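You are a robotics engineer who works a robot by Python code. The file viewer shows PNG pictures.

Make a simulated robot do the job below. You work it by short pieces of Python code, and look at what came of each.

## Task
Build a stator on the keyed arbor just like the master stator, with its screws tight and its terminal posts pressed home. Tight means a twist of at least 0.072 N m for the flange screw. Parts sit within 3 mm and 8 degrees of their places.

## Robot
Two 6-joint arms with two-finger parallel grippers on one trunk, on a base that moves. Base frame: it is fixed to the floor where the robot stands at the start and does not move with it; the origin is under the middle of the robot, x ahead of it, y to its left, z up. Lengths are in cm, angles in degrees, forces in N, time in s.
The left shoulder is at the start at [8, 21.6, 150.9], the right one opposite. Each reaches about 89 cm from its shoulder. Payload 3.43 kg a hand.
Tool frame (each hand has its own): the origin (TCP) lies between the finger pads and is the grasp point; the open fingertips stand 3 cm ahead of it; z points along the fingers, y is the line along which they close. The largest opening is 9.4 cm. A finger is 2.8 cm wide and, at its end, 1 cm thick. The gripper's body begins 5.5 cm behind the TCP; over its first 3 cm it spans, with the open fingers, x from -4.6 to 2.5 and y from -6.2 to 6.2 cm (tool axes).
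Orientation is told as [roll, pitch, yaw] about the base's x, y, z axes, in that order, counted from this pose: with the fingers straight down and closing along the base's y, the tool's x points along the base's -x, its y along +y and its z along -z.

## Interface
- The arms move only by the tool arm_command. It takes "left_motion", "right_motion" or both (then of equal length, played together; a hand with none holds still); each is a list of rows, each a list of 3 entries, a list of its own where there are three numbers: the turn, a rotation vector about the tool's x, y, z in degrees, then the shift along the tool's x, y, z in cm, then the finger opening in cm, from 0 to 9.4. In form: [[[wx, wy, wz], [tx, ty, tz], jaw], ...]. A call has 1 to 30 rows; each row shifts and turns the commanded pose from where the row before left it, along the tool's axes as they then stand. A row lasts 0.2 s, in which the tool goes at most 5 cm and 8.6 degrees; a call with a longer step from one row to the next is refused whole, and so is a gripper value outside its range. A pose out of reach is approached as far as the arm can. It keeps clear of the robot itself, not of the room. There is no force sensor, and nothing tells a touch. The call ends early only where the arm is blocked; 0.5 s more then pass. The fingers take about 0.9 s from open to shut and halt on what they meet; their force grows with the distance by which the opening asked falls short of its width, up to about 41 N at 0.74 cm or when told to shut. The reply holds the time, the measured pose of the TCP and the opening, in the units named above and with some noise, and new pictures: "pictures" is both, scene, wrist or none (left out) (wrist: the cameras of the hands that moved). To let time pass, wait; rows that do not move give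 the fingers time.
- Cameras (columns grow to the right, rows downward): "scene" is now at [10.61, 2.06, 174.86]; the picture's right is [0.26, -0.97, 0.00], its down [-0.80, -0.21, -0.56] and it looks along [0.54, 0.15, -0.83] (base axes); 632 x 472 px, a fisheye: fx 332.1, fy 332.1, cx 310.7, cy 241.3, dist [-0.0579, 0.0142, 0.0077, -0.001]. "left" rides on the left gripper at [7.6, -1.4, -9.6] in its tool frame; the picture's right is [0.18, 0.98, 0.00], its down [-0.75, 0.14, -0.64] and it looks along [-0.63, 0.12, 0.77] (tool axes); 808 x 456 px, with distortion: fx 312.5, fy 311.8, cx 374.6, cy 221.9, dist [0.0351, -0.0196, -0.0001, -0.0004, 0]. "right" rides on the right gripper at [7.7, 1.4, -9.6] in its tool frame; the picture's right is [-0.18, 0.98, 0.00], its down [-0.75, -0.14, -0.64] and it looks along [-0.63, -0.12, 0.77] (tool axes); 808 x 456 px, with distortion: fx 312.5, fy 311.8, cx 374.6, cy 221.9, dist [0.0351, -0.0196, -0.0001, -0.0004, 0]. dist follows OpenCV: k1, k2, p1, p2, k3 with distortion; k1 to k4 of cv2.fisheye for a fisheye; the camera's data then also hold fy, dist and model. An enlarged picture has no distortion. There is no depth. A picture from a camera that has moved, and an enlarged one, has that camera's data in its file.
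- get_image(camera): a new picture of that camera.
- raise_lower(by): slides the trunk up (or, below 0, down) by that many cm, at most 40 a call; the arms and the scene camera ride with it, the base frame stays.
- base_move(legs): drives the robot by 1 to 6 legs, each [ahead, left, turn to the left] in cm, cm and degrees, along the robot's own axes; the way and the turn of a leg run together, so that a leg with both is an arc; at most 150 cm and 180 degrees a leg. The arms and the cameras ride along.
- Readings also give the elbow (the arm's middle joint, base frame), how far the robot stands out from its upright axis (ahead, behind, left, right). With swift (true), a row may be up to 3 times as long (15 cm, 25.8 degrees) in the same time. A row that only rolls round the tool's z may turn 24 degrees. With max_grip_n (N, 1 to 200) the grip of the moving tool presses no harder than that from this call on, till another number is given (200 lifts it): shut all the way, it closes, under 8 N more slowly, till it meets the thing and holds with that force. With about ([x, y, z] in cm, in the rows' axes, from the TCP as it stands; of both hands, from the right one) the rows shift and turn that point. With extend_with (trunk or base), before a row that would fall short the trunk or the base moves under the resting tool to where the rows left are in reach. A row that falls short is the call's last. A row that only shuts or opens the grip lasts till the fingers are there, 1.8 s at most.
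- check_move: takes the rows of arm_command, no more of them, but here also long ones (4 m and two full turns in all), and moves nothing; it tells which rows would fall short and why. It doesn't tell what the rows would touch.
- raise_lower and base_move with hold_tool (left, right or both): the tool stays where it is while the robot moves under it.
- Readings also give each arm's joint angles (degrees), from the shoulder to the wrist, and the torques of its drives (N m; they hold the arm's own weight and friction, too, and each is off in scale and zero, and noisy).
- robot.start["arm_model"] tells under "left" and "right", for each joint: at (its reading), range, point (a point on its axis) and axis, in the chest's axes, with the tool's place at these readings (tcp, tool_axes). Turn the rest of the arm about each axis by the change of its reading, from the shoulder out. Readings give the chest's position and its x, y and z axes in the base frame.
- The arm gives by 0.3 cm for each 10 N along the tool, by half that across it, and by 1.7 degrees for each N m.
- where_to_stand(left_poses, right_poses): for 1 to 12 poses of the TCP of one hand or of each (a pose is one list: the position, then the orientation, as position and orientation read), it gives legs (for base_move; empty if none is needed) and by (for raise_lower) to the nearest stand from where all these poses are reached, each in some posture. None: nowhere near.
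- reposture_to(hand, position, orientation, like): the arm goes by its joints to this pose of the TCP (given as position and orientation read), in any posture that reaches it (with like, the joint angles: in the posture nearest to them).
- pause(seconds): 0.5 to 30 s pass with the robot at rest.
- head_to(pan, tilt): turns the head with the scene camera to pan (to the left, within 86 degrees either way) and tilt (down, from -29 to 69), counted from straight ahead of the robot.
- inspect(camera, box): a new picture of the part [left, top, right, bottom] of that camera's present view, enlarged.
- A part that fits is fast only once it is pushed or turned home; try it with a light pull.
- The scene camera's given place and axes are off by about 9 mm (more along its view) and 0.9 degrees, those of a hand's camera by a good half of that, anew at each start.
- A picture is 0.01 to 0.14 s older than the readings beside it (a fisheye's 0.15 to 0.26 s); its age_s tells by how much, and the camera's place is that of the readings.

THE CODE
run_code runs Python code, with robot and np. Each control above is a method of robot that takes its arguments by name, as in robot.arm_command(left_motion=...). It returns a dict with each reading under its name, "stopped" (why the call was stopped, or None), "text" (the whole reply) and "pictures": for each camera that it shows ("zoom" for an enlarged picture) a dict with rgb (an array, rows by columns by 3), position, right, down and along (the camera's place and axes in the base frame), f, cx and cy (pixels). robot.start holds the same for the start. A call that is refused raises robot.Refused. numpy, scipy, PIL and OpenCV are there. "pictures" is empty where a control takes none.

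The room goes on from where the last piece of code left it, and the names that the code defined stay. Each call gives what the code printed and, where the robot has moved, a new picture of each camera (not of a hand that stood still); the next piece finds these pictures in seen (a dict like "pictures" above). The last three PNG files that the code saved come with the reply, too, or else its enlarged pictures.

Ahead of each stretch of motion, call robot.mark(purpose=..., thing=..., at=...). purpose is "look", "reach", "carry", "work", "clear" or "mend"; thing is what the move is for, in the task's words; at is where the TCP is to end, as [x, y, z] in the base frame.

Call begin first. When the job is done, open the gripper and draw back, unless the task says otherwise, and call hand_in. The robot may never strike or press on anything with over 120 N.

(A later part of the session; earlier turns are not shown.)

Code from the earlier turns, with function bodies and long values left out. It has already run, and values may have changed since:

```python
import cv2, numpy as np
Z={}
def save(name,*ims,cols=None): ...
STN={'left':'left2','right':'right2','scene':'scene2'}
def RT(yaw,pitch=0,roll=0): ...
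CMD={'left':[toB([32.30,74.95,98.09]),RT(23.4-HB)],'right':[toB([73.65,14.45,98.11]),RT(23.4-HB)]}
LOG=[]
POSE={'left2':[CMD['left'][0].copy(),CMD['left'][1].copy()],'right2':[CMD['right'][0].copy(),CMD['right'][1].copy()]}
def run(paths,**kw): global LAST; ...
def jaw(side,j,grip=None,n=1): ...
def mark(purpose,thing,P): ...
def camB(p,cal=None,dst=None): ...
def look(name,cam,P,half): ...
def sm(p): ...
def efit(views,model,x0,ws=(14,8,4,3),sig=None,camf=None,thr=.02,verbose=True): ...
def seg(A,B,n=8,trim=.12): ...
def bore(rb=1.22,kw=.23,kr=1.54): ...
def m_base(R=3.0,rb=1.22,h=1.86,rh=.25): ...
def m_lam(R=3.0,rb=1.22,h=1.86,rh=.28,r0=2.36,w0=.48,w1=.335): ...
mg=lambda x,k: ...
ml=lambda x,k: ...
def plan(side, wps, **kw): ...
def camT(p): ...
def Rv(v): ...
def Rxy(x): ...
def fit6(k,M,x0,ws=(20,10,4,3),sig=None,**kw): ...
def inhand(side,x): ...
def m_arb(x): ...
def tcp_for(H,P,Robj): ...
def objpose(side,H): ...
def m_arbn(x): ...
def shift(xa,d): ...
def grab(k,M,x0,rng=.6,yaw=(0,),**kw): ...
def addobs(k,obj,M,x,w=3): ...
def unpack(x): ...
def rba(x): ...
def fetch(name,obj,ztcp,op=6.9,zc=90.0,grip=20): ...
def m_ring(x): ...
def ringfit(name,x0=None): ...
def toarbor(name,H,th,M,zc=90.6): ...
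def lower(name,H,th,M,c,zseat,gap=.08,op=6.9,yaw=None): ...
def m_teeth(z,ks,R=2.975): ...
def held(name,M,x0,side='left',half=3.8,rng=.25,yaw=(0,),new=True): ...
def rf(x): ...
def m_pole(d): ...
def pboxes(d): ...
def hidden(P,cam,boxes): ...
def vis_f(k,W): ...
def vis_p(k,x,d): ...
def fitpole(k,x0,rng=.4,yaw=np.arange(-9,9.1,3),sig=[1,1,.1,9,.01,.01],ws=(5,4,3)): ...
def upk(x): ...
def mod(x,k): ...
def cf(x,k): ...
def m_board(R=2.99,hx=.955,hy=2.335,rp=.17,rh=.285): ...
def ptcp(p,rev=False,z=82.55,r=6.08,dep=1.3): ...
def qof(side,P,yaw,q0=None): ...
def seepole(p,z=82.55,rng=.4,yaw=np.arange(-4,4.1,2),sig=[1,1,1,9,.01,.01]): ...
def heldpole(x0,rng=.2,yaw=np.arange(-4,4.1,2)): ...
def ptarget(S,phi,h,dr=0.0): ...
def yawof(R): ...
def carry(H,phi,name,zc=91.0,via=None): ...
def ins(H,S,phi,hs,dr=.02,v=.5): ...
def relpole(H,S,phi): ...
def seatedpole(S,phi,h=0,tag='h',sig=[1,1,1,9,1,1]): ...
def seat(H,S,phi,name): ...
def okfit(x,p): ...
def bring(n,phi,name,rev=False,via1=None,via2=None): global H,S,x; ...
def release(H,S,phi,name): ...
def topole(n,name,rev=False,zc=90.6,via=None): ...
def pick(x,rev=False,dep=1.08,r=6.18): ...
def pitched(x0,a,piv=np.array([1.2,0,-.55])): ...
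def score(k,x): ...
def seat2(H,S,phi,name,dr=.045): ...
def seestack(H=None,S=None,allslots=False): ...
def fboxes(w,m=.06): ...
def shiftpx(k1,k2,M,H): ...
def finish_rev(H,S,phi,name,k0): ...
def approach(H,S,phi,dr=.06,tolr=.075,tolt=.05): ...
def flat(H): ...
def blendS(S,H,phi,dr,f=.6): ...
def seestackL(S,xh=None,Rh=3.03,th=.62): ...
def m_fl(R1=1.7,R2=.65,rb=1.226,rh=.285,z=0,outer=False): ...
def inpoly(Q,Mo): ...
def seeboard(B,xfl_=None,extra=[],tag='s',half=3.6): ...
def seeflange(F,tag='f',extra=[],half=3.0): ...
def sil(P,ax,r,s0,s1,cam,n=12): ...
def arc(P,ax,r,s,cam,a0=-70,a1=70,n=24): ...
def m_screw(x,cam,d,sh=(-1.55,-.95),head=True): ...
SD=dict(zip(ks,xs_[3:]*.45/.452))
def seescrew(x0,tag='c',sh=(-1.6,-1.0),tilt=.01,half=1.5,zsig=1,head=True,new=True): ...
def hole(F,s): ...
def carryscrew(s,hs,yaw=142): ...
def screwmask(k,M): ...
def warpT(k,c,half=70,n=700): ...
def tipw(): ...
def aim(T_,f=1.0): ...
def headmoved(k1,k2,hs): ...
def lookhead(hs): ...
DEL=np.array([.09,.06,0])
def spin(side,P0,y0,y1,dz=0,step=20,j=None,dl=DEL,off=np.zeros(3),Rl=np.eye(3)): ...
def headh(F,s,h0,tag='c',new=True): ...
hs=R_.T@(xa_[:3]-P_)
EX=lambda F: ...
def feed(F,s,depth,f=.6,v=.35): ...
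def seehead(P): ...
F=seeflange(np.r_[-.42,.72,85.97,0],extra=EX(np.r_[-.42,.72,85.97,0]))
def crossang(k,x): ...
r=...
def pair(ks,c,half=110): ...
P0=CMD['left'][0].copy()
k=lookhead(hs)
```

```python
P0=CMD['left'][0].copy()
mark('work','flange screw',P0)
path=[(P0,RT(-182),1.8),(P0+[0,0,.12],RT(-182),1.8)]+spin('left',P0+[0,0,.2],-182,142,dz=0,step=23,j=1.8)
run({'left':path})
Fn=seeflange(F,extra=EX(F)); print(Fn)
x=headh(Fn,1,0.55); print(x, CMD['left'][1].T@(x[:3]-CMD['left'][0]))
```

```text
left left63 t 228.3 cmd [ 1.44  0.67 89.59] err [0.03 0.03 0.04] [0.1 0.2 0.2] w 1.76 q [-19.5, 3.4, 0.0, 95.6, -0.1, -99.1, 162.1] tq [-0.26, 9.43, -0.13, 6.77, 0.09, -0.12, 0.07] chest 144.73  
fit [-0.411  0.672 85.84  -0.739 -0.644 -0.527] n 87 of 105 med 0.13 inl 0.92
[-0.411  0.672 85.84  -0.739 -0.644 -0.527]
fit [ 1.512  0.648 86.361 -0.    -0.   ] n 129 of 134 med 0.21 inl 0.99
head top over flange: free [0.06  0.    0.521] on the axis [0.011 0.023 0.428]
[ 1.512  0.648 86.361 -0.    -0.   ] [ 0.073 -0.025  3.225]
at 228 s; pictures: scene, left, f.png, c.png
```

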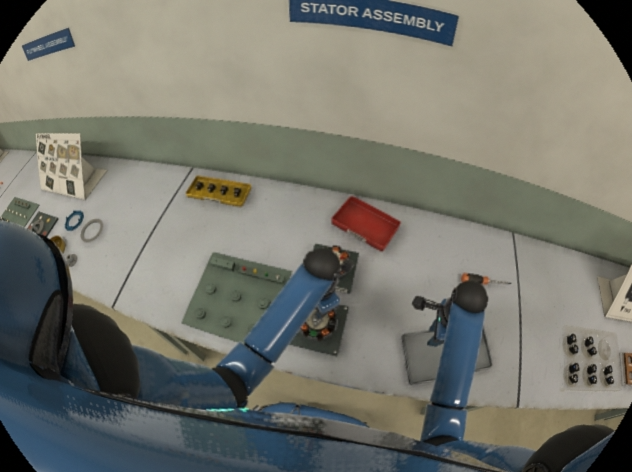

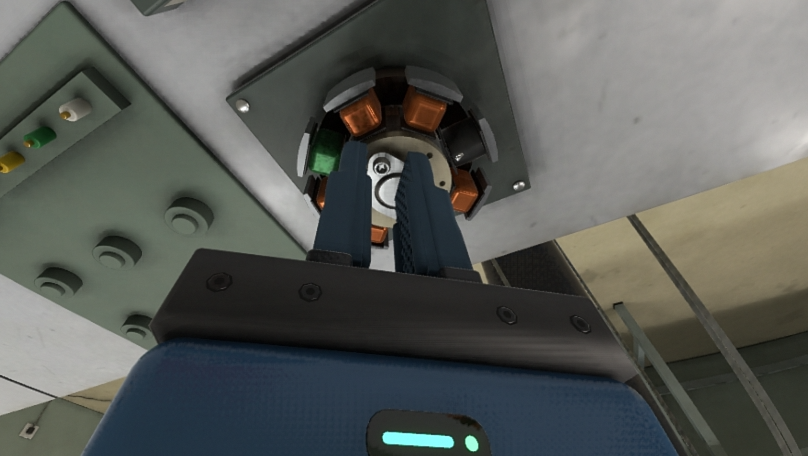

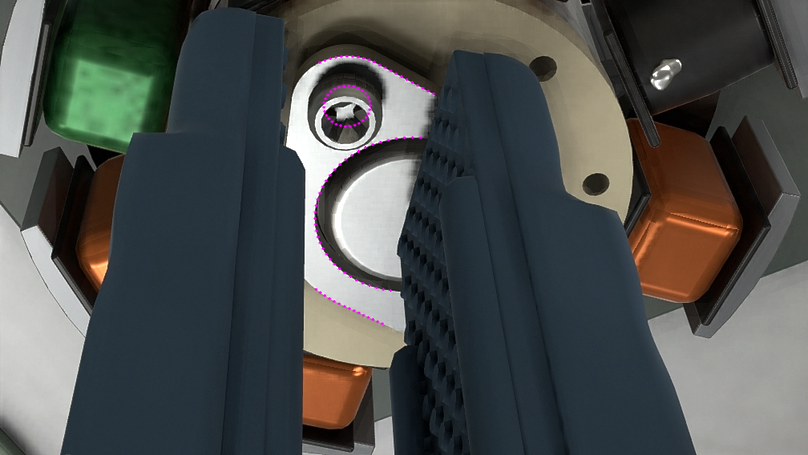

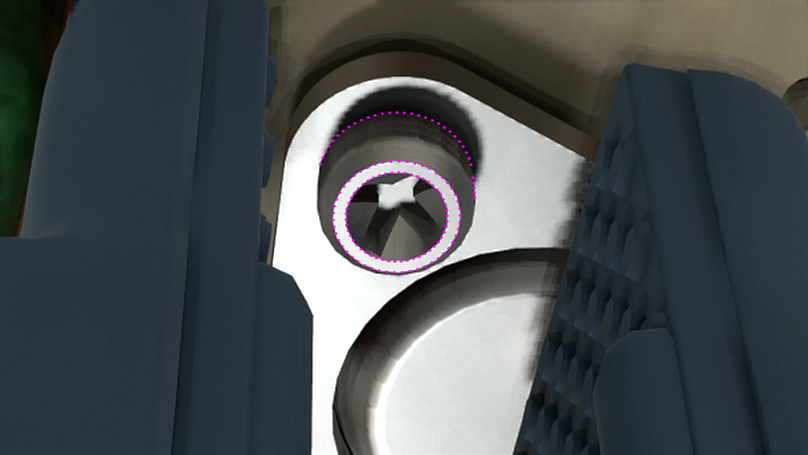

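```python
P0=CMD['left'][0]+[0,0,-.2]
mark('work','flange screw',P0)
R=CMD['left'][1]
run({'left':[(P0+[0,0,.07],R,1.6),(P0,R,1.3)]})
Fn=seeflange(Fn,extra=EX(Fn))
x=headh(Fn,1,0.45); print('head',x, CMD['left'][1].T@(x[:3]-CMD['left'][0]),'flange in tool z',CMD['left'][0][2]-Fn[2])
```

```text
left left64 t 231.4 cmd [ 1.44  0.67 89.39] err [ 0.13 -0.05 -0.08] [0.1 0.2 0.2] w 1.39 q [-19.6, 3.4, 0.0, 95.0, -0.1, -98.6, 162.0] tq [-0.42, 8.75, 0.3, 6.55, 0.08, 0.03, 0.07] chest 144.73  
fit [-0.397  0.682 85.951 -0.898 -0.809 -0.448] n 48 of 63 med 0.14 inl 0.94
fit [ 1.527  0.662 86.464 -0.    -0.   ] n 96 of 96 med 0.23 inl 0.98
head top over flange: free [0.061 0.009 0.513] on the axis [0.015 0.031 0.427]
head [ 1.527  0.662 86.464 -0.    -0.   ] [ 0.077 -0.046  2.922] flange in tool z 3.435155794504027
at 231 s; pictures: scene, left, f.png, c.png
```

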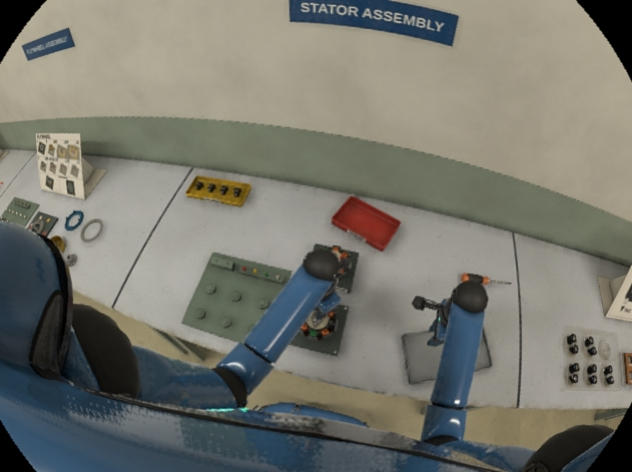

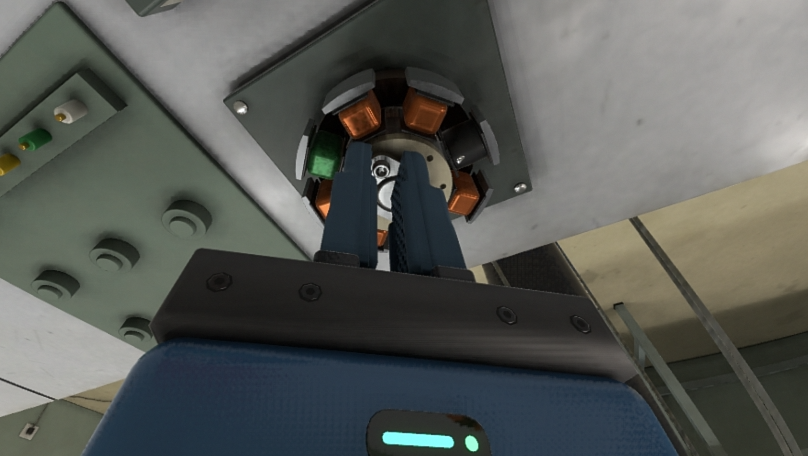

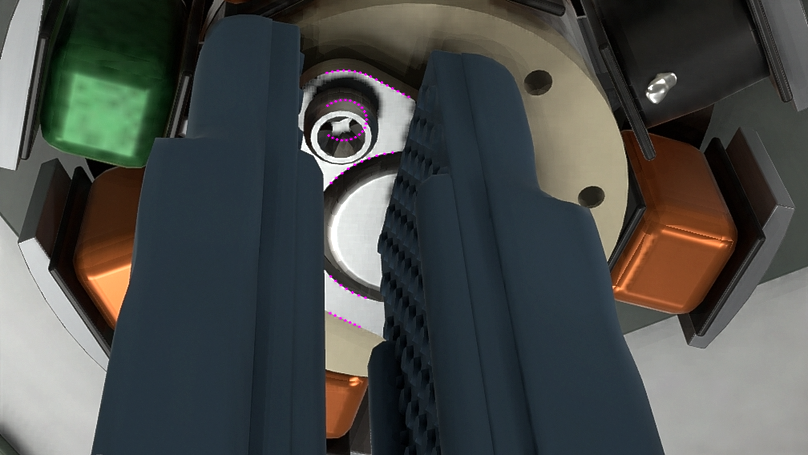

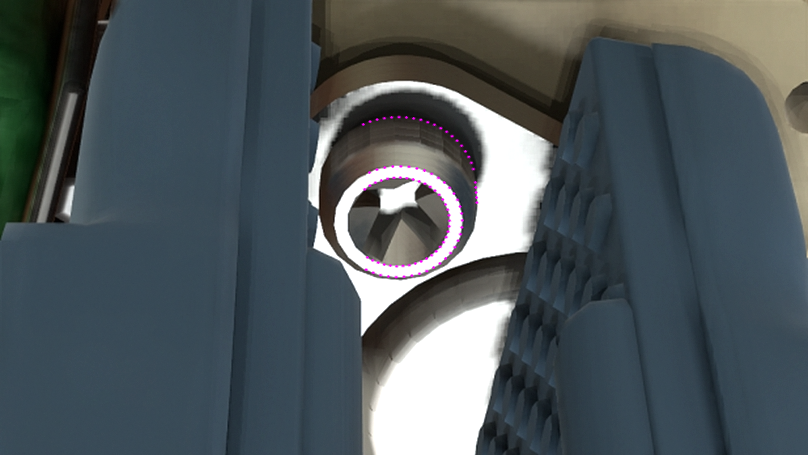

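```python
r=robot.get_image(camera='left'); print(r.keys())
def tq(n=25):
    a=[]
    for i in range(n):
        r=robot.inspect(camera='left',box=[360,150,400,180])
        if 'left_joint torques' not in r: r=robot.pause(seconds=.5)
        a.append(r['left_joint torques'])
    a=np.array(a); print('tq mean',a.mean(0).round(3),'sd',a.std(0).round(3),'t',r.get('time')); return a
a0=tq(12)
jaw('left',0,grip=20)
k1=lookhead(hs); a1=tq(12)
```

```text
dict_keys(['stopped', 'text', 'taken', 'pictures'])
tq mean [-0.188  9.027 -0.194  6.473  0.041 -0.038  0.086] sd [0.297 0.376 0.4   0.29  0.051 0.068 0.041] t 237.5
left left65 t 238.0 cmd [ 1.44  0.67 89.39] err [0.13 0.07 0.04] [0.2 0.2 0.2] w 0.77 q [-19.5, 3.5, 0.0, 94.8, -0.1, -98.7, 162.1] tq [-0.03, 8.87, -0.37, 5.3, 0.08, -0.04, 0.0] chest 144.73  
tq mean [-0.888  7.418 -0.327  5.481  0.432 -0.502  0.069] sd [0.188 0.175 0.347 0.179 0.052 0.088 0.041] t 244.2
at 244 s; pictures: scene, left, 515_zoom.png, 517_zoom.png, 519_zoom.png
```

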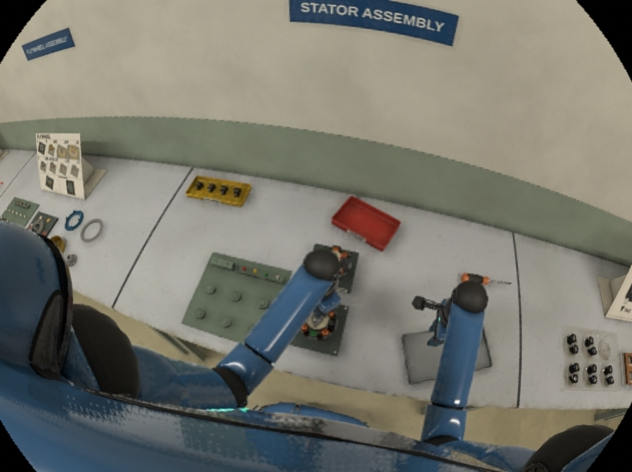

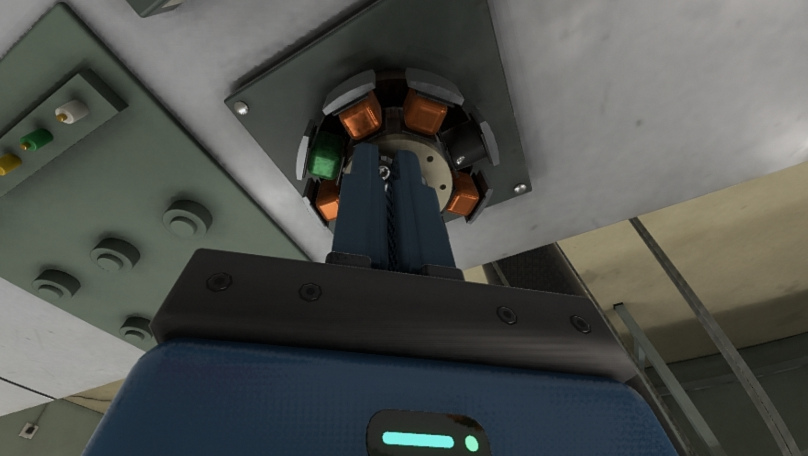

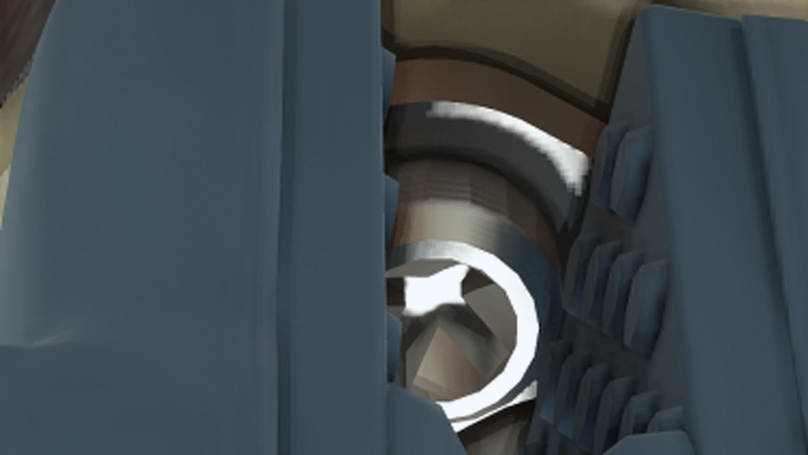

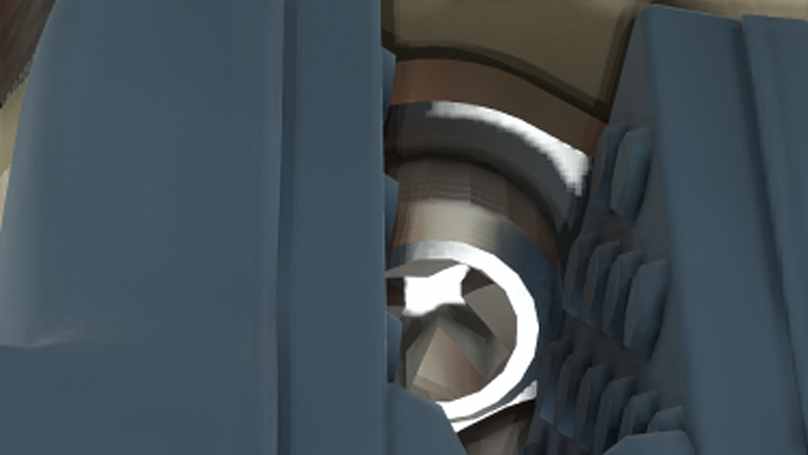

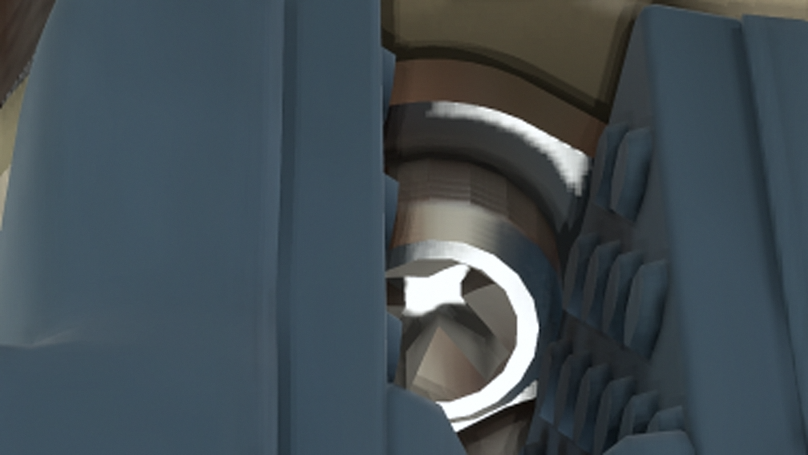

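```python
def tq(n=6):
    a=np.array([robot.pause(seconds=.5)['left_joint torques'] for i in range(n)])
    print('tq mean',a.mean(0).round(3),'J7',a[:,6]); return a
k1=lookhead(hs)
P0=CMD['left'][0].copy(); mark('work','flange screw',P0)
run({'left':spin('left',P0,142,22,dz=0.0,step=15)})
k2=lookhead(hs); hs2=np.array([.07,0,2.95])
save('a',pair([k1,k2],hs2+[0,0,.1]))
a=tq(4)
```

```text
left left66 t 246.3 cmd [ 1.61  0.75 89.39] err [ 0.17  0.05 -0.08] [-0.4 -0.1 -0.1] w 0.74 q [-19.2, 3.4, 0.0, 95.0, 0.2, -98.2, 41.6] tq [0.87, 7.86, -0.35, 5.49, -0.22, -0.33, 0.08] chest 144.73  
tq mean [ 0.852  7.83  -0.212  5.77  -0.428 -0.37   0.05 ] J7 [0.05 0.04 0.09 0.02]
at 248 s; pictures: scene, left, a.png
```

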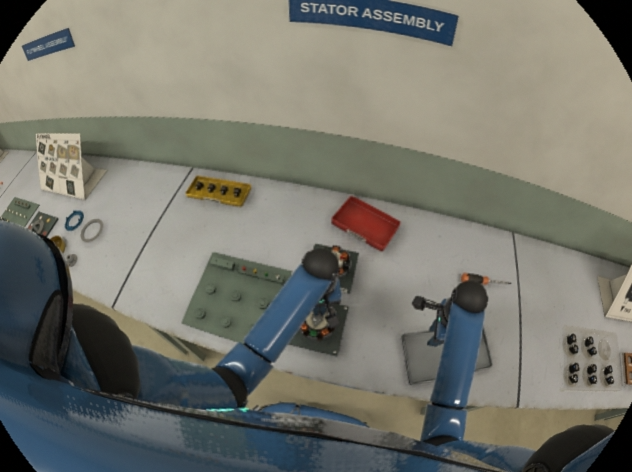

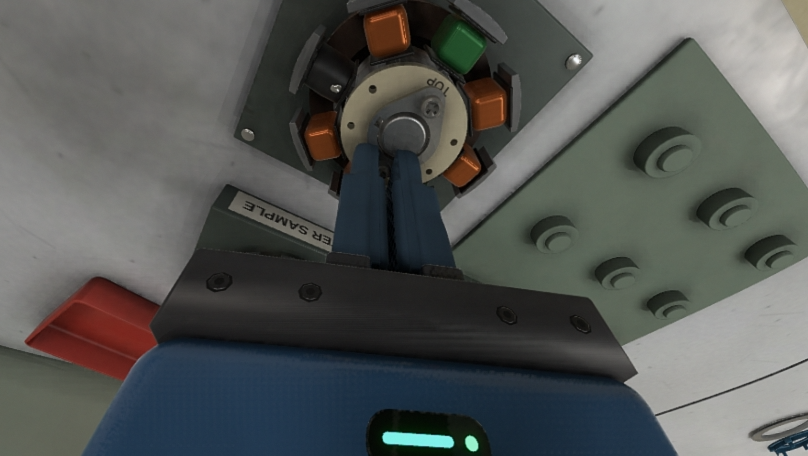

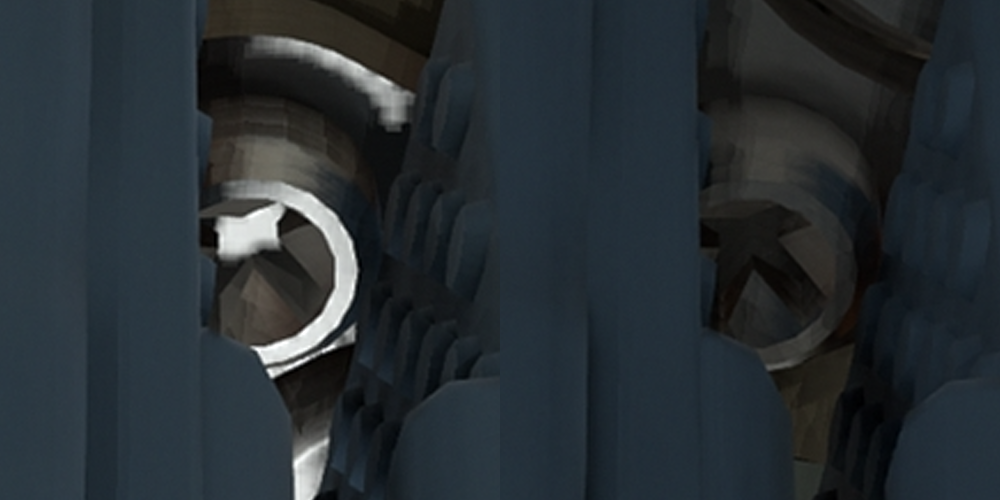

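```python
P0=CMD['left'][0].copy(); mark('work','flange screw',P0)
run({'left':spin('left',P0,22,-98,dz=0.0,step=15)})
k3=lookhead(hs)
save('a',pair([k1,k3],hs2+[0,0,.1]))
a=tq(3)
```

```text
left left67 t 250.5 cmd [ 1.59  0.57 89.39] err [ 0.03  0.06 -0.15] [0.  0.3 0.1] w 0.74 q [-19.5, 3.6, 0.0, 94.6, 0.1, -98.5, -78.0] tq [0.05, 9.1, -0.29, 6.52, -0.07, 0.12, 0.08] chest 144.73  
tq mean [-0.097  9.087 -0.03   6.29   0.     0.18   0.097] J7 [0.04 0.14 0.11]
at 252 s; pictures: scene, left, a.png
```

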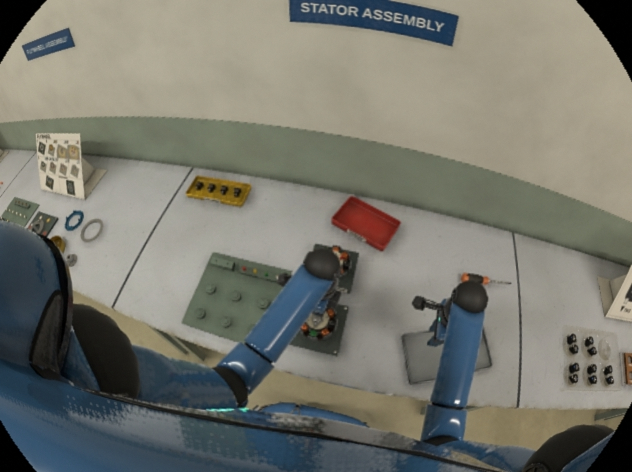

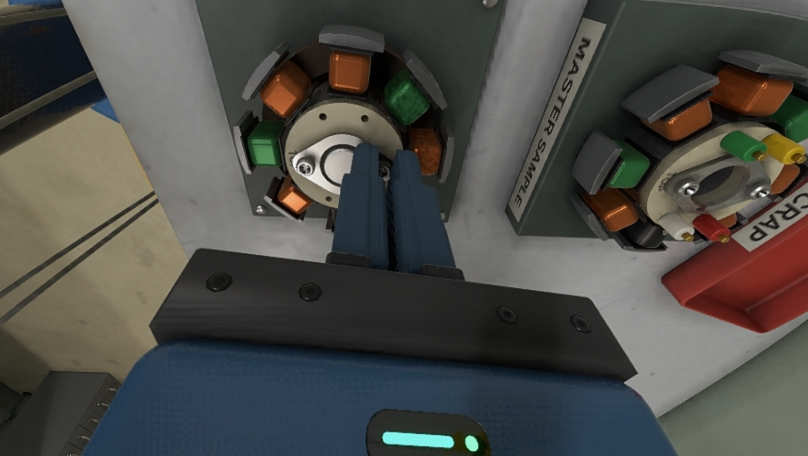

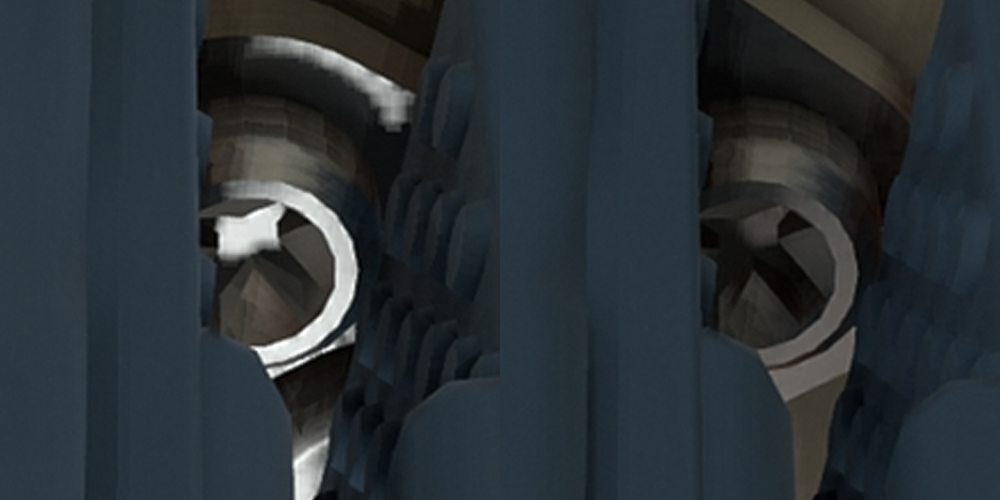

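```python
P0=CMD['left'][0].copy(); mark('work','flange screw',P0)
run({'left':spin('left',P0,-98,-184,dz=0.0,step=15)})
k4=lookhead(hs)
save('a',pair([k1,k4],hs2+[0,0,.1]))
a=tq(3)
```

```text
left left68 t 254.1 cmd [ 1.45  0.61 89.39] err [-0.    0.08 -0.13] [ 0.2  0.1 -0.1] w 0.74 q [-19.7, 3.4, 0.0, 94.9, -0.2, -98.4, -164.0] tq [-0.17, 10.04, -0.35, 7.98, 0.07, 0.22, 0.1] chest 144.72  
tq mean [-0.49  10.26  -0.363  7.157  0.017  0.18   0.087] J7 [0.13 0.08 0.05]
at 256 s; pictures: scene, left, a.png
```

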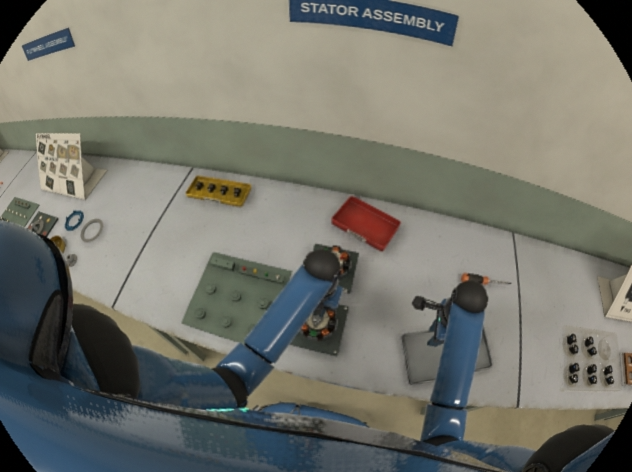

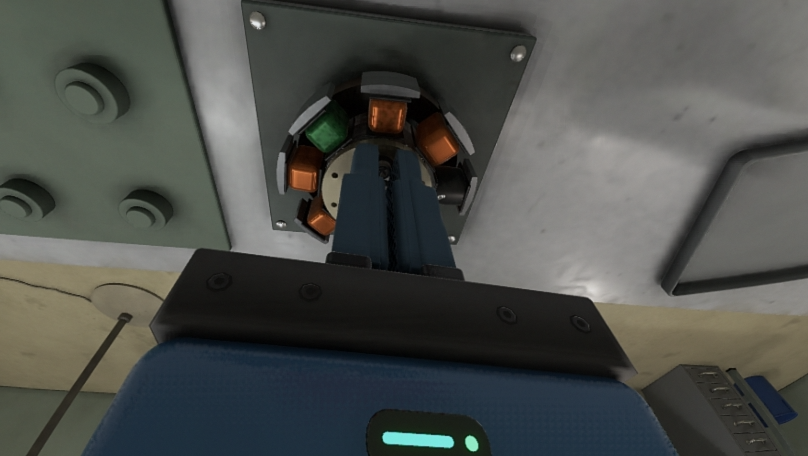

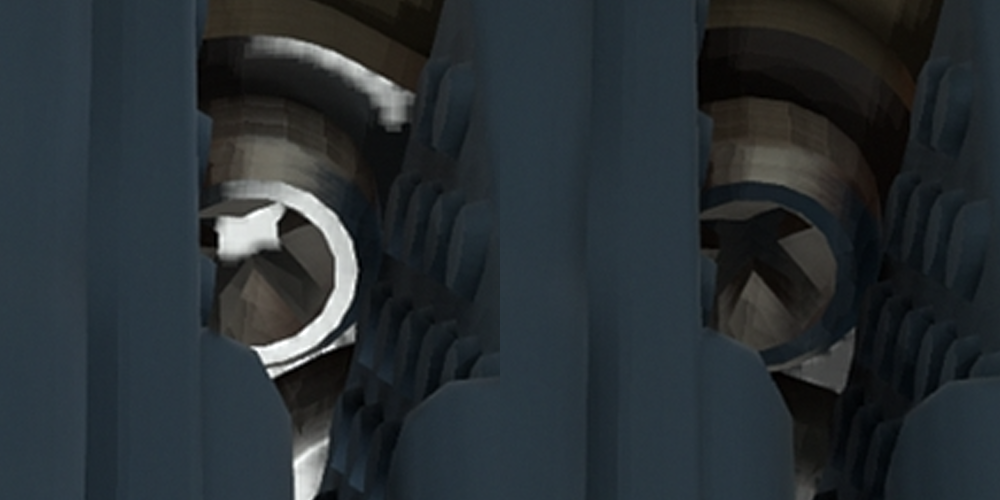

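```python
P0=CMD['left'][0].copy()
mark('work','flange screw',P0)
sp=spin('left',P0+[0,0,.2],-184,142,dz=0,step=23,j=1.5)
path=[(P0,RT(-184),1.5),(P0+[0,0,.12],RT(-184),1.5)]+sp
run({'left':path})
Fn=seeflange(Fn,extra=EX(Fn)); 
x=headh(Fn,1,0.45); print('head',x, CMD['left'][1].T@(x[:3]-CMD['left'][0]),'flange in tool z',CMD['left'][0][2]-Fn[2])
save('a',np.hstack([warpT(k,CMD['left'][1].T@(Q-POSE[k[:-1]][0]),110,500) for k,Q in [('left63c',np.array([1.512,.648,86.2])),(STN['left']+'c',x[:3]-[0,0,.16])]]))
```

```text
left left69 t 259.8 cmd [ 1.44  0.67 89.59] err [ 0.22 -0.13 -0.05] [0.2 0.1 0.3] w 1.56 q [-19.7, 3.5, 0.0, 95.4, -0.1, -98.9, 162.3] tq [0.19, 9.55, -0.08, 6.56, 0.11, -0.07, 0.09] chest 144.73  
fit [-0.434  0.788 85.808 -0.219 -0.671 -0.378] n 68 of 83 med 0.24 inl 0.9
fit [ 1.463  0.767 86.342 -0.    -0.   ] n 97 of 98 med 0.19 inl 0.99
head top over flange: free [ 0.035 -0.013  0.534] on the axis [0.001 0.002 0.472]
head [ 1.463  0.767 86.342 -0.    -0.   ] [-0.039 -0.09   3.244] flange in tool z 3.7786679819240447
at 260 s; pictures: scene, left, f.png, c.png, a.png
```

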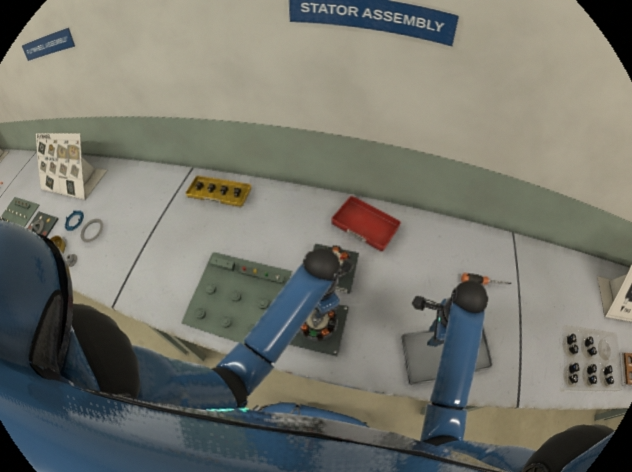

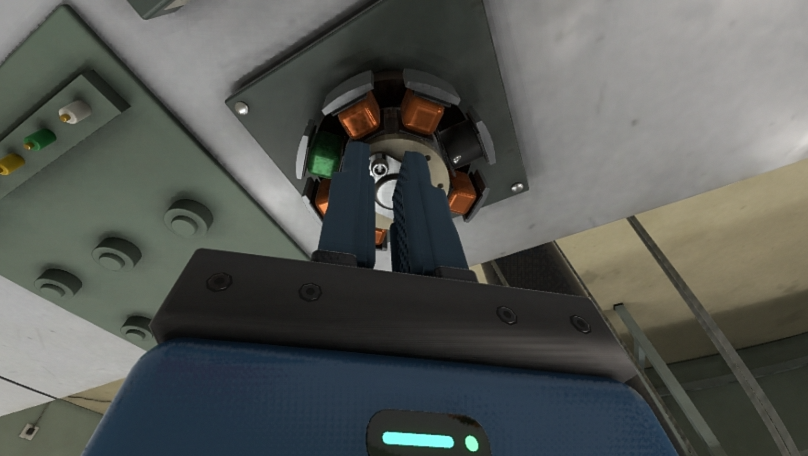

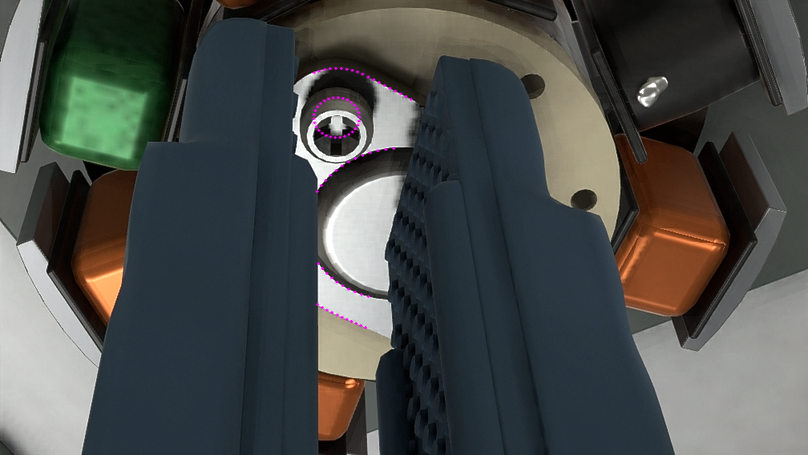

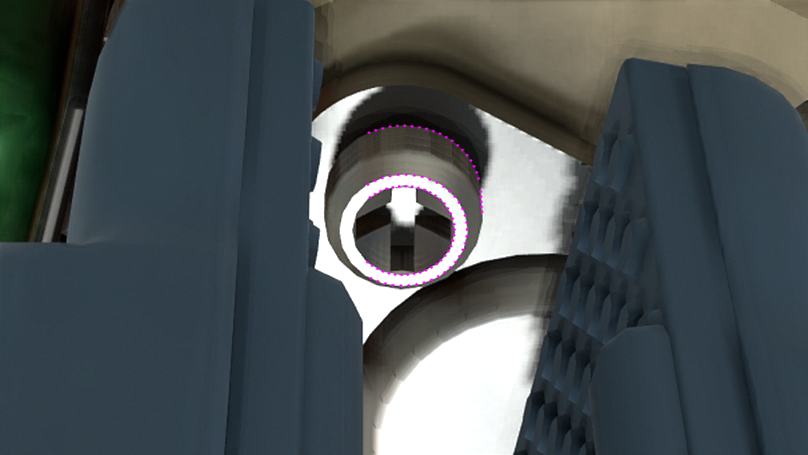

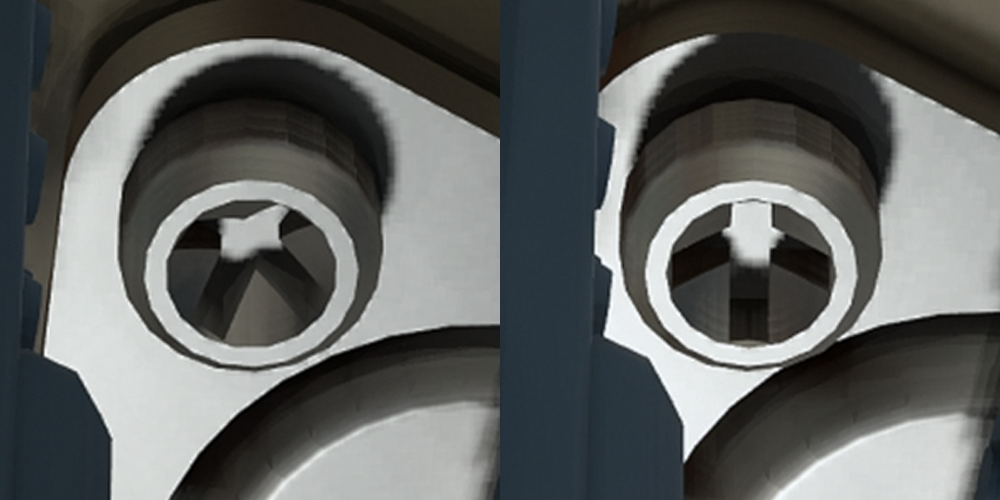

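```python
for i,l in enumerate(LOG):
    r=l[5]; s=l[0]
    if s=='left' and r['time']>160: print(i,r['time'],l[1].round(2),round(np.degrees(np.arctan2(-l[2][1,0],-l[2][0,0])),0),'e',l[3].round(2),r[s+'_width'],r[s+'_joint torques'],r['chest position'][2],'q7',r['left_joint angles'][6])
print([k for k in Z if k.startswith('left5') or k.startswith('left6') or k.startswith('left4')])
print(SD)
```

```text
92 160.7 [-0.14  0.67 90.21] 0.0 e [-0.03 -0.11  0.06] 5.85 [-0.12, 8.39, -0.46, 6.0, 0.15, 0.04, -0.01] 144.88 q7 21.2
93 162.3 [-0.07  0.69 88.29] 0.0 e [ 0.03 -0.05  0.07] 5.85 [-0.3, 7.01, 0.22, 5.17, -0.04, 0.22, 0.08] 144.88 q7 21.1
94 163.1 [-0.07  0.69 88.29] 0.0 e [ 0.03 -0.06  0.07] 6.84 [-0.53, 7.23, -0.06, 5.32, 0.11, 0.06, 0.04] 144.88 q7 21.2
95 165.8 [ 1.42 34.2  85.52] 5.0 e [ 0.26 -0.13 -0.33] 4.35 [0.21, 10.62, -0.52, 6.38, -0.1, -0.03, 0.1] 144.88 q7 -25.6
96 166.6 [ 1.31 34.31 84.93] 5.0 e [ 0.09  0.02 -0.31] 4.35 [-0.9, 9.57, 0.21, 6.47, -0.01, -0.02, 0.12] 144.88 q7 -25.3
97 167.8 [ 1.31 34.31 84.93] 5.0 e [-0.09 -0.15 -0.22] 3.35 [-0.1, 10.53, -0.07, 6.03, 0.05, -0.12, 0.09] 144.88 q7 -25.4
98 170.7 [-0.19  0.7  89.44] 0.0 e [ 0.12 -0.18 -0.05] 3.34 [-0.03, 7.39, 0.17, 5.86, 0.16, 0.01, 0.09] 144.88 q7 21.5
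99 171.8 [-0.25  0.79 88.66] 1.0 e [ 0.08 -0.16  0.03] 3.34 [0.95, 6.76, -0.47, 4.66, -0.38, -0.39, 0.01] 144.88 q7 21.3
100 172.6 [-0.25  0.79 88.66] 1.0 e [ 0.1  -0.18  0.02] 4.32 [-0.04, 6.15, 0.04, 4.18, -0.3, -0.01, 0.06] 144.88 q7 21.4
101 176.0 [10.5  31.75 88.6 ] 100.0 e [ 0.06 -0.06 -0.15] 2.02 [-0.52, 13.1, -0.2, 7.02, 0.13, 0.02, 0.11] 144.88 q7 77.6
102 177.3 [10.3  31.87 87.13] 100.0 e [ 0.07 -0.07 -0.14] 2.02 [-0.38, 13.36, -0.06, 6.18, 0.02, 0.03, 0.13] 144.88 q7 77.3
103 178.5 [10.3  31.87 87.13] 100.0 e [ 0.1  -0.06 -0.15] 0.82 [-0.45, 13.41, -0.05, 6.27, 0.04, -0.04, 0.08] 144.88 q7 77.3
104 181.8 [-2.06  0.75 93.11] 142.0 e [ 0.11 -0.09 -0.11] 0.82 [-0.11, 8.22, -0.01, 5.87, 0.1, 0.16, 0.0] 144.88 q7 163.9
105 182.8 [-2.23  0.68 92.57] 142.0 e [ 0.08 -0.   -0.2 ] 0.82 [-0.1, 7.15, -0.24, 5.98, -0.02, 0.07, 0.06] 144.88 q7 164.1
106 184.1 [-2.28  0.68 92.07] 142.0 e [ 0.07 -0.15 -0.15] 0.82 [-0.09, 7.55, -0.16, 6.38, -0.02, 0.07, 0.06] 144.88 q7 164.2
107 185.3 [-2.29  0.72 91.02] 142.0 e [ 0.05 -0.07 -0.12] 0.82 [-0.63, 7.26, -0.4, 6.56, -0.05, 0.05, 0.07] 144.88 q7 164.2
108 186.8 [-2.28  0.74 89.55] 142.0 e [ 0.02 -0.17 -0.07] 0.82 [-0.85, 5.87, -0.34, 5.94, 0.26, -0.38, 0.14] 144.83 q7 164.3
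109 191.0 [-2.23  0.71 89.39] 172.0 e [-0.02 -0.12 -0.21] 0.85 [-1.09, 6.89, -0.2, 7.37, 0.34, -0.27, 0.13] 144.83 q7 -165.9
110 191.7 [-2.23  0.71 89.39] 172.0 e [-0.1  -0.23 -0.05] 2.04 [0.08, 7.46, -0.33, 6.16, 0.03, 0.0, 0.08] 144.83 q7 -165.8
111 197.1 [10.3  35.85 88.3 ] -0.0 e [-0.1  -0.13 -0.21] 2.04 [-0.44, 14.28, -0.29, 6.84, -0.12, -0.11, 0.0] 144.83 q7 -26.7
112 198.2 [10.45 35.79 87.13] -0.0 e [-0.05 -0.07 -0.1 ] 2.04 [-0.81, 15.19, -0.5, 6.12, 0.1, -0.01, 0.14] 144.83 q7 -26.6
113 199.1 [10.45 35.79 87.13] -0.0 e [-0.01 -0.06 -0.07] 0.82 [-0.02, 13.92, -0.19, 6.26, 0.05, -0.07, -0.02] 144.83 q7 -26.6
114 202.5 [ 1.57  0.9  93.23] 60.0 e [ 0.   -0.25 -0.25] 0.81 [0.63, 9.59, -0.13, 6.08, 0.18, -0.01, 0.03] 144.83 q7 79.8
115 203.5 [ 1.68  0.92 92.75] 60.0 e [ 0.11 -0.01 -0.3 ] 0.81 [0.09, 8.61, -0.39, 6.01, 0.09, 0.01, 0.01] 144.83 q7 79.5
116 204.0 [ 1.63  0.86 92.66] 60.0 e [ 0.15 -0.08 -0.26] 0.81 [-0.61, 8.48, -0.15, 6.37, 0.08, 0.06, 0.05] 144.83 q7 79.7
117 205.2 [ 1.64  0.89 92.18] 60.0 e [ 0.09 -0.08 -0.1 ] 0.81 [-0.09, 9.0, -0.23, 6.72, 0.0, 0.01, 0.05] 144.83 q7 79.6
118 206.6 [ 1.64  0.86 91.25] 60.0 e [ 0.17  0.01 -0.23] 0.81 [-0.01, 8.92, -0.1, 6.1, 0.01, 0.05, 0.03] 144.83 q7 79.6
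119 208.6 [ 1.64  0.85 89.48] 60.0 e [-0.03 -0.19 -0.07] 0.81 [0.12, 9.16, 0.05, 6.3, 0.09, 0.04, -0.04] 144.83 q7 79.7
120 211.7 [ 1.45  0.65 89.41] 174.0 e [ 0.1  -0.02 -0.21] 0.81 [-0.41, 10.14, 0.03, 8.21, -0.12, 0.39, 0.04] 144.83 q7 -165.7
121 212.4 [ 1.45  0.65 89.41] 174.0 e [ 0.06 -0.01 -0.18] 1.96 [-0.15, 8.43, -0.3, 6.48, -0.01, -0.03, 0.06] 144.83 q7 -165.8
122 216.3 [ 1.45  0.71 89.61] 142.0 e [ 0.14 -0.1  -0.04] 1.96 [-0.09, 8.23, -0.41, 6.09, -0.09, 0.0, 0.03] 144.83 q7 162.2
123 217.0 [ 1.44  0.67 89.43] 142.0 e [ 0.17 -0.04 -0.15] 1.96 [-0.2, 8.83, -0.04, 6.47, -0.01, 0.01, 0.06] 144.83 q7 162.2
124 219.0 [ 1.44  0.67 89.43] 142.0 e [ 0.16 -0.03 -0.06] 0.82 [0.08, 8.68, -0.6, 6.98, -0.06, -0.03, 0.12] 144.83 q7 162.2
125 222.2 [ 1.56  0.56 89.41] -118.0 e [ 0.13 -0.01 -0.12] 0.81 [-0.13, 11.15, -0.34, 8.11, -0.13, 0.87, 0.03] 144.98 q7 -98.1
126 223.9 [ 1.45  0.61 89.39] 178.0 e [-0.07  0.15 -0.06] 0.82 [-0.35, 10.39, -0.53, 7.51, 0.04, 0.22, 0.15] 144.98 q7 -161.8
127 228.3 [ 1.44  0.67 89.59] 142.0 e [0.03 0.03 0.04] 1.76 [-0.26, 9.43, -0.13, 6.77, 0.09, -0.12, 0.07] 144.73 q7 162.1
128 231.4 [ 1.44  0.67 89.39] 142.0 e [ 0.13 -0.05 -0.08] 1.39 [-0.42, 8.75, 0.3, 6.55, 0.08, 0.03, 0.07] 144.73 q7 162.0
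129 238.0 [ 1.44  0.67 89.39] 142.0 e [0.13 0.07 0.04] 0.77 [-0.03, 8.87, -0.37, 5.3, 0.08, -0.04, 0.0] 144.73 q7 162.1
130 246.3 [ 1.61  0.75 89.39] 22.0 e [ 0.17  0.05 -0.08] 0.74 [0.87, 7.86, -0.35, 5.49, -0.22, -0.33, 0.08] 144.73 q7 41.6
131 250.5 [ 1.59  0.57 89.39] -98.0 e [ 0.03  0.06 -0.15] 0.74 [0.05, 9.1, -0.29, 6.52, -0.07, 0.12, 0.08] 144.73 q7 -78.0
132 254.1 [ 1.45  0.61 89.39] 176.0 e [-0.    0.08 -0.13] 0.74 [-0.17, 10.04, -0.35, 7.98, 0.07, 0.22, 0.1] 144.72 q7 -164.0
133 259.8 [ 1.44  0.67 89.59] 142.0 e [ 0.22 -0.13 -0.05] 1.56 [0.19, 9.55, -0.08, 6.56, 0.11, -0.07, 0.09] 144.73 q7 162.3
['left40c', 'left40t', 'left40f', 'left41f', 'left42f', 'left42c', 'left43f', 'left43c', 'left44f', 'left44c', 'left45f', 'left45c', 'left46f', 'left46c', 'left47c', 'left48c', 'left49c', 'left50c', 'left50t', 'left50f', 'left51f', 'left52f', 'left53f', 'left53c', 'left54f', 'left54c', 'left55f', 'left55c', 'left56c', 'left57s', 'left57f', 'left57c', 'left58f', 'left58c', 'left60c', 'left61c', 'left61z', 'left62c', 'left63f', 'left63c', 'left64f', 'left64c', 'left65c', 'left66c', 'left67c', 'left68c', 'left69f', 'left69c']
{'ri': np.float64(0.28830166597896245), 'ro': np.float64(0.36130885922080247), 'R': np.float64(0.4502931235127167), 'hh': np.float64(0.39774815001787084), 'rs': np.float64(0.24821425899967026)}
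at 260 s; pictures: none, as the robot has not moved
```

```python
ims=[]
for k in ['left57c','left58c','left63c','left64c','left69c']:
    st=k[:-1]; P_,R_=POSE[st]; q=camB(Z[k])
    Q0={'left57c':[1.5,.7,86.45],'left58c':[1.5,.7,86.55],'left63c':[1.512,.648,86.36],'left64c':[1.527,.662,86.46],'left69c':[1.463,.767,86.34]}[k]
    x0=np.r_[Q0,0,0]; M0=m_screw(x0,q['position'],SD,None,True); m=vis_f(k,M0) if False else np.ones(len(M0),bool)
    M=M0[m].copy(); M[:,:3]-=x0[:3]; g=grab(k,M,np.r_[x0[:3],0],rng=.3); x0[:2]=g[:2]
    x=efit([k],lambda x,k:m_screw(x,q['position'],SD,None,True)[m],x0,ws=(5,3,2.5),sig=[1,1,.3,.01,.01])
    h=R_.T@(x[:3]-[0,0,.16]-P_); d=np.linalg.norm(x[:3]-q['position'])
    im=warpT(k,h,130*14.8/d,520).copy(); cv2.putText(im,k,(5,20),0,.7,(255,255,0),2); ims.append(im); print(k,h,d)
save('a',np.vstack([np.hstack(ims[:3]),np.hstack(ims[3:]+[ims[0]*0])]))
```

```text
fit [ 1.486  0.653 86.622 -0.    -0.   ] n 124 of 140 med 0.25 inl 0.96
left57c [ 0.04  -0.01   2.945] 15.315151925534785
fit [ 1.471  0.642 86.574 -0.    -0.   ] n 140 of 140 med 0.2 inl 0.99
left58c [0.062 0.041 3.193] 15.522838664396517
fit [ 1.512  0.648 86.361 -0.    -0.   ] n 135 of 140 med 0.21 inl 0.99
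left63c [ 0.073 -0.026  3.385] 15.674964517832496
fit [ 1.532  0.66  86.473 -0.    -0.   ] n 140 of 140 med 0.22 inl 0.97
left64c [ 0.082 -0.047  3.073] 15.3996536939175
fit [ 1.46   0.768 86.337 -0.    -0.   ] n 138 of 140 med 0.18 inl 0.99
left69c [-0.042 -0.089  3.41 ] 15.74610048288524
at 260 s; pictures: a.png
```

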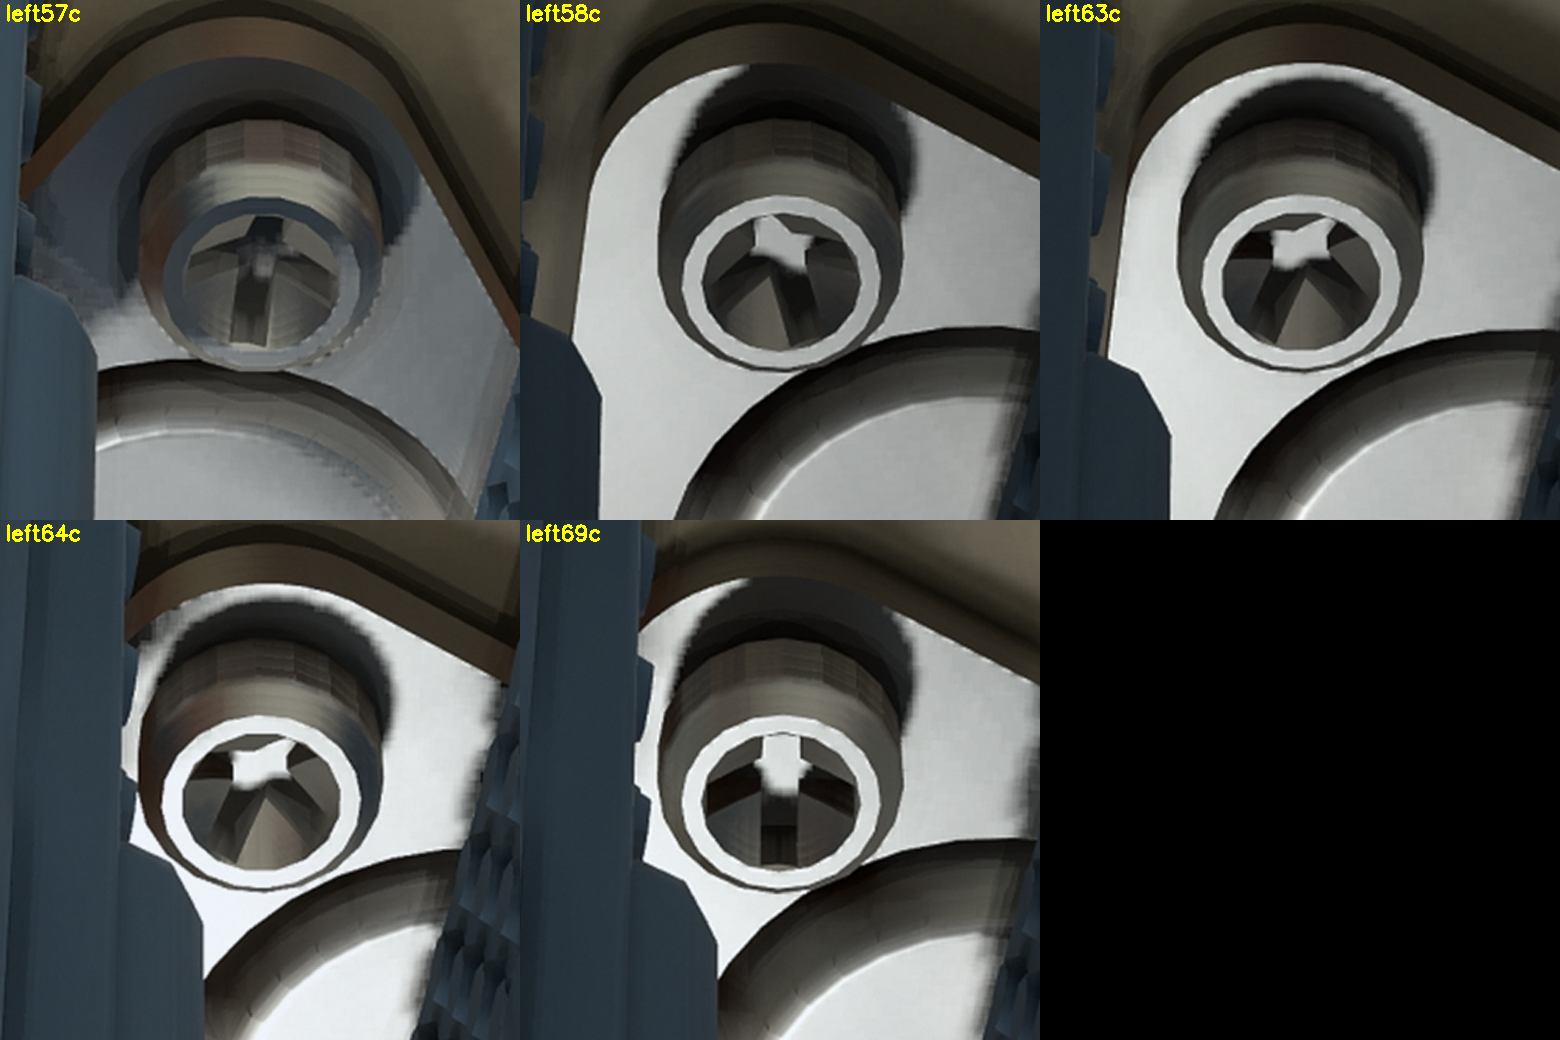

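```python
ims=[]
for k,z in [('left56c',2.9),('left60c',2.9),('left61c',2.9),('left62c',2.9),('left65c',3.1),('left66c',3.1),('left67c',3.1),('left68c',3.1)]:
    im=warpT(k,np.array([.2,0,z]),130,400).astype(float); im=(255*(np.clip(im/ np.percentile(im,90)*.6,0,1))**.8).astype(np.uint8).copy(); cv2.putText(im,k,(5,20),0,.7,(255,255,0),2); ims.append(im)
save('a',np.vstack([np.hstack(ims[:4]),np.hstack(ims[4:])]))
ims=[]
for k in ['left46c','left47c','left48c','left49c','left50c']:
    print(k,POSE[k[:-1]][0]); ims.append(cv2.resize(Z[k]['rgb'],(606,342)))
save('b',np.vstack([np.hstack(ims[:2]),np.hstack(ims[2:4]),np.hstack([ims[4],cv2.resize(Z['left50t']['rgb'],(606,342))])]))
```

```text
left46c [-2.231  0.711 89.386]
left47c [10.3  35.85 88.3 ]
left48c [10.454 35.794 87.13 ]
left49c [10.454 35.794 87.13 ]
left50c [ 1.574  0.898 93.23 ]
at 260 s; pictures: a.png, b.png
```

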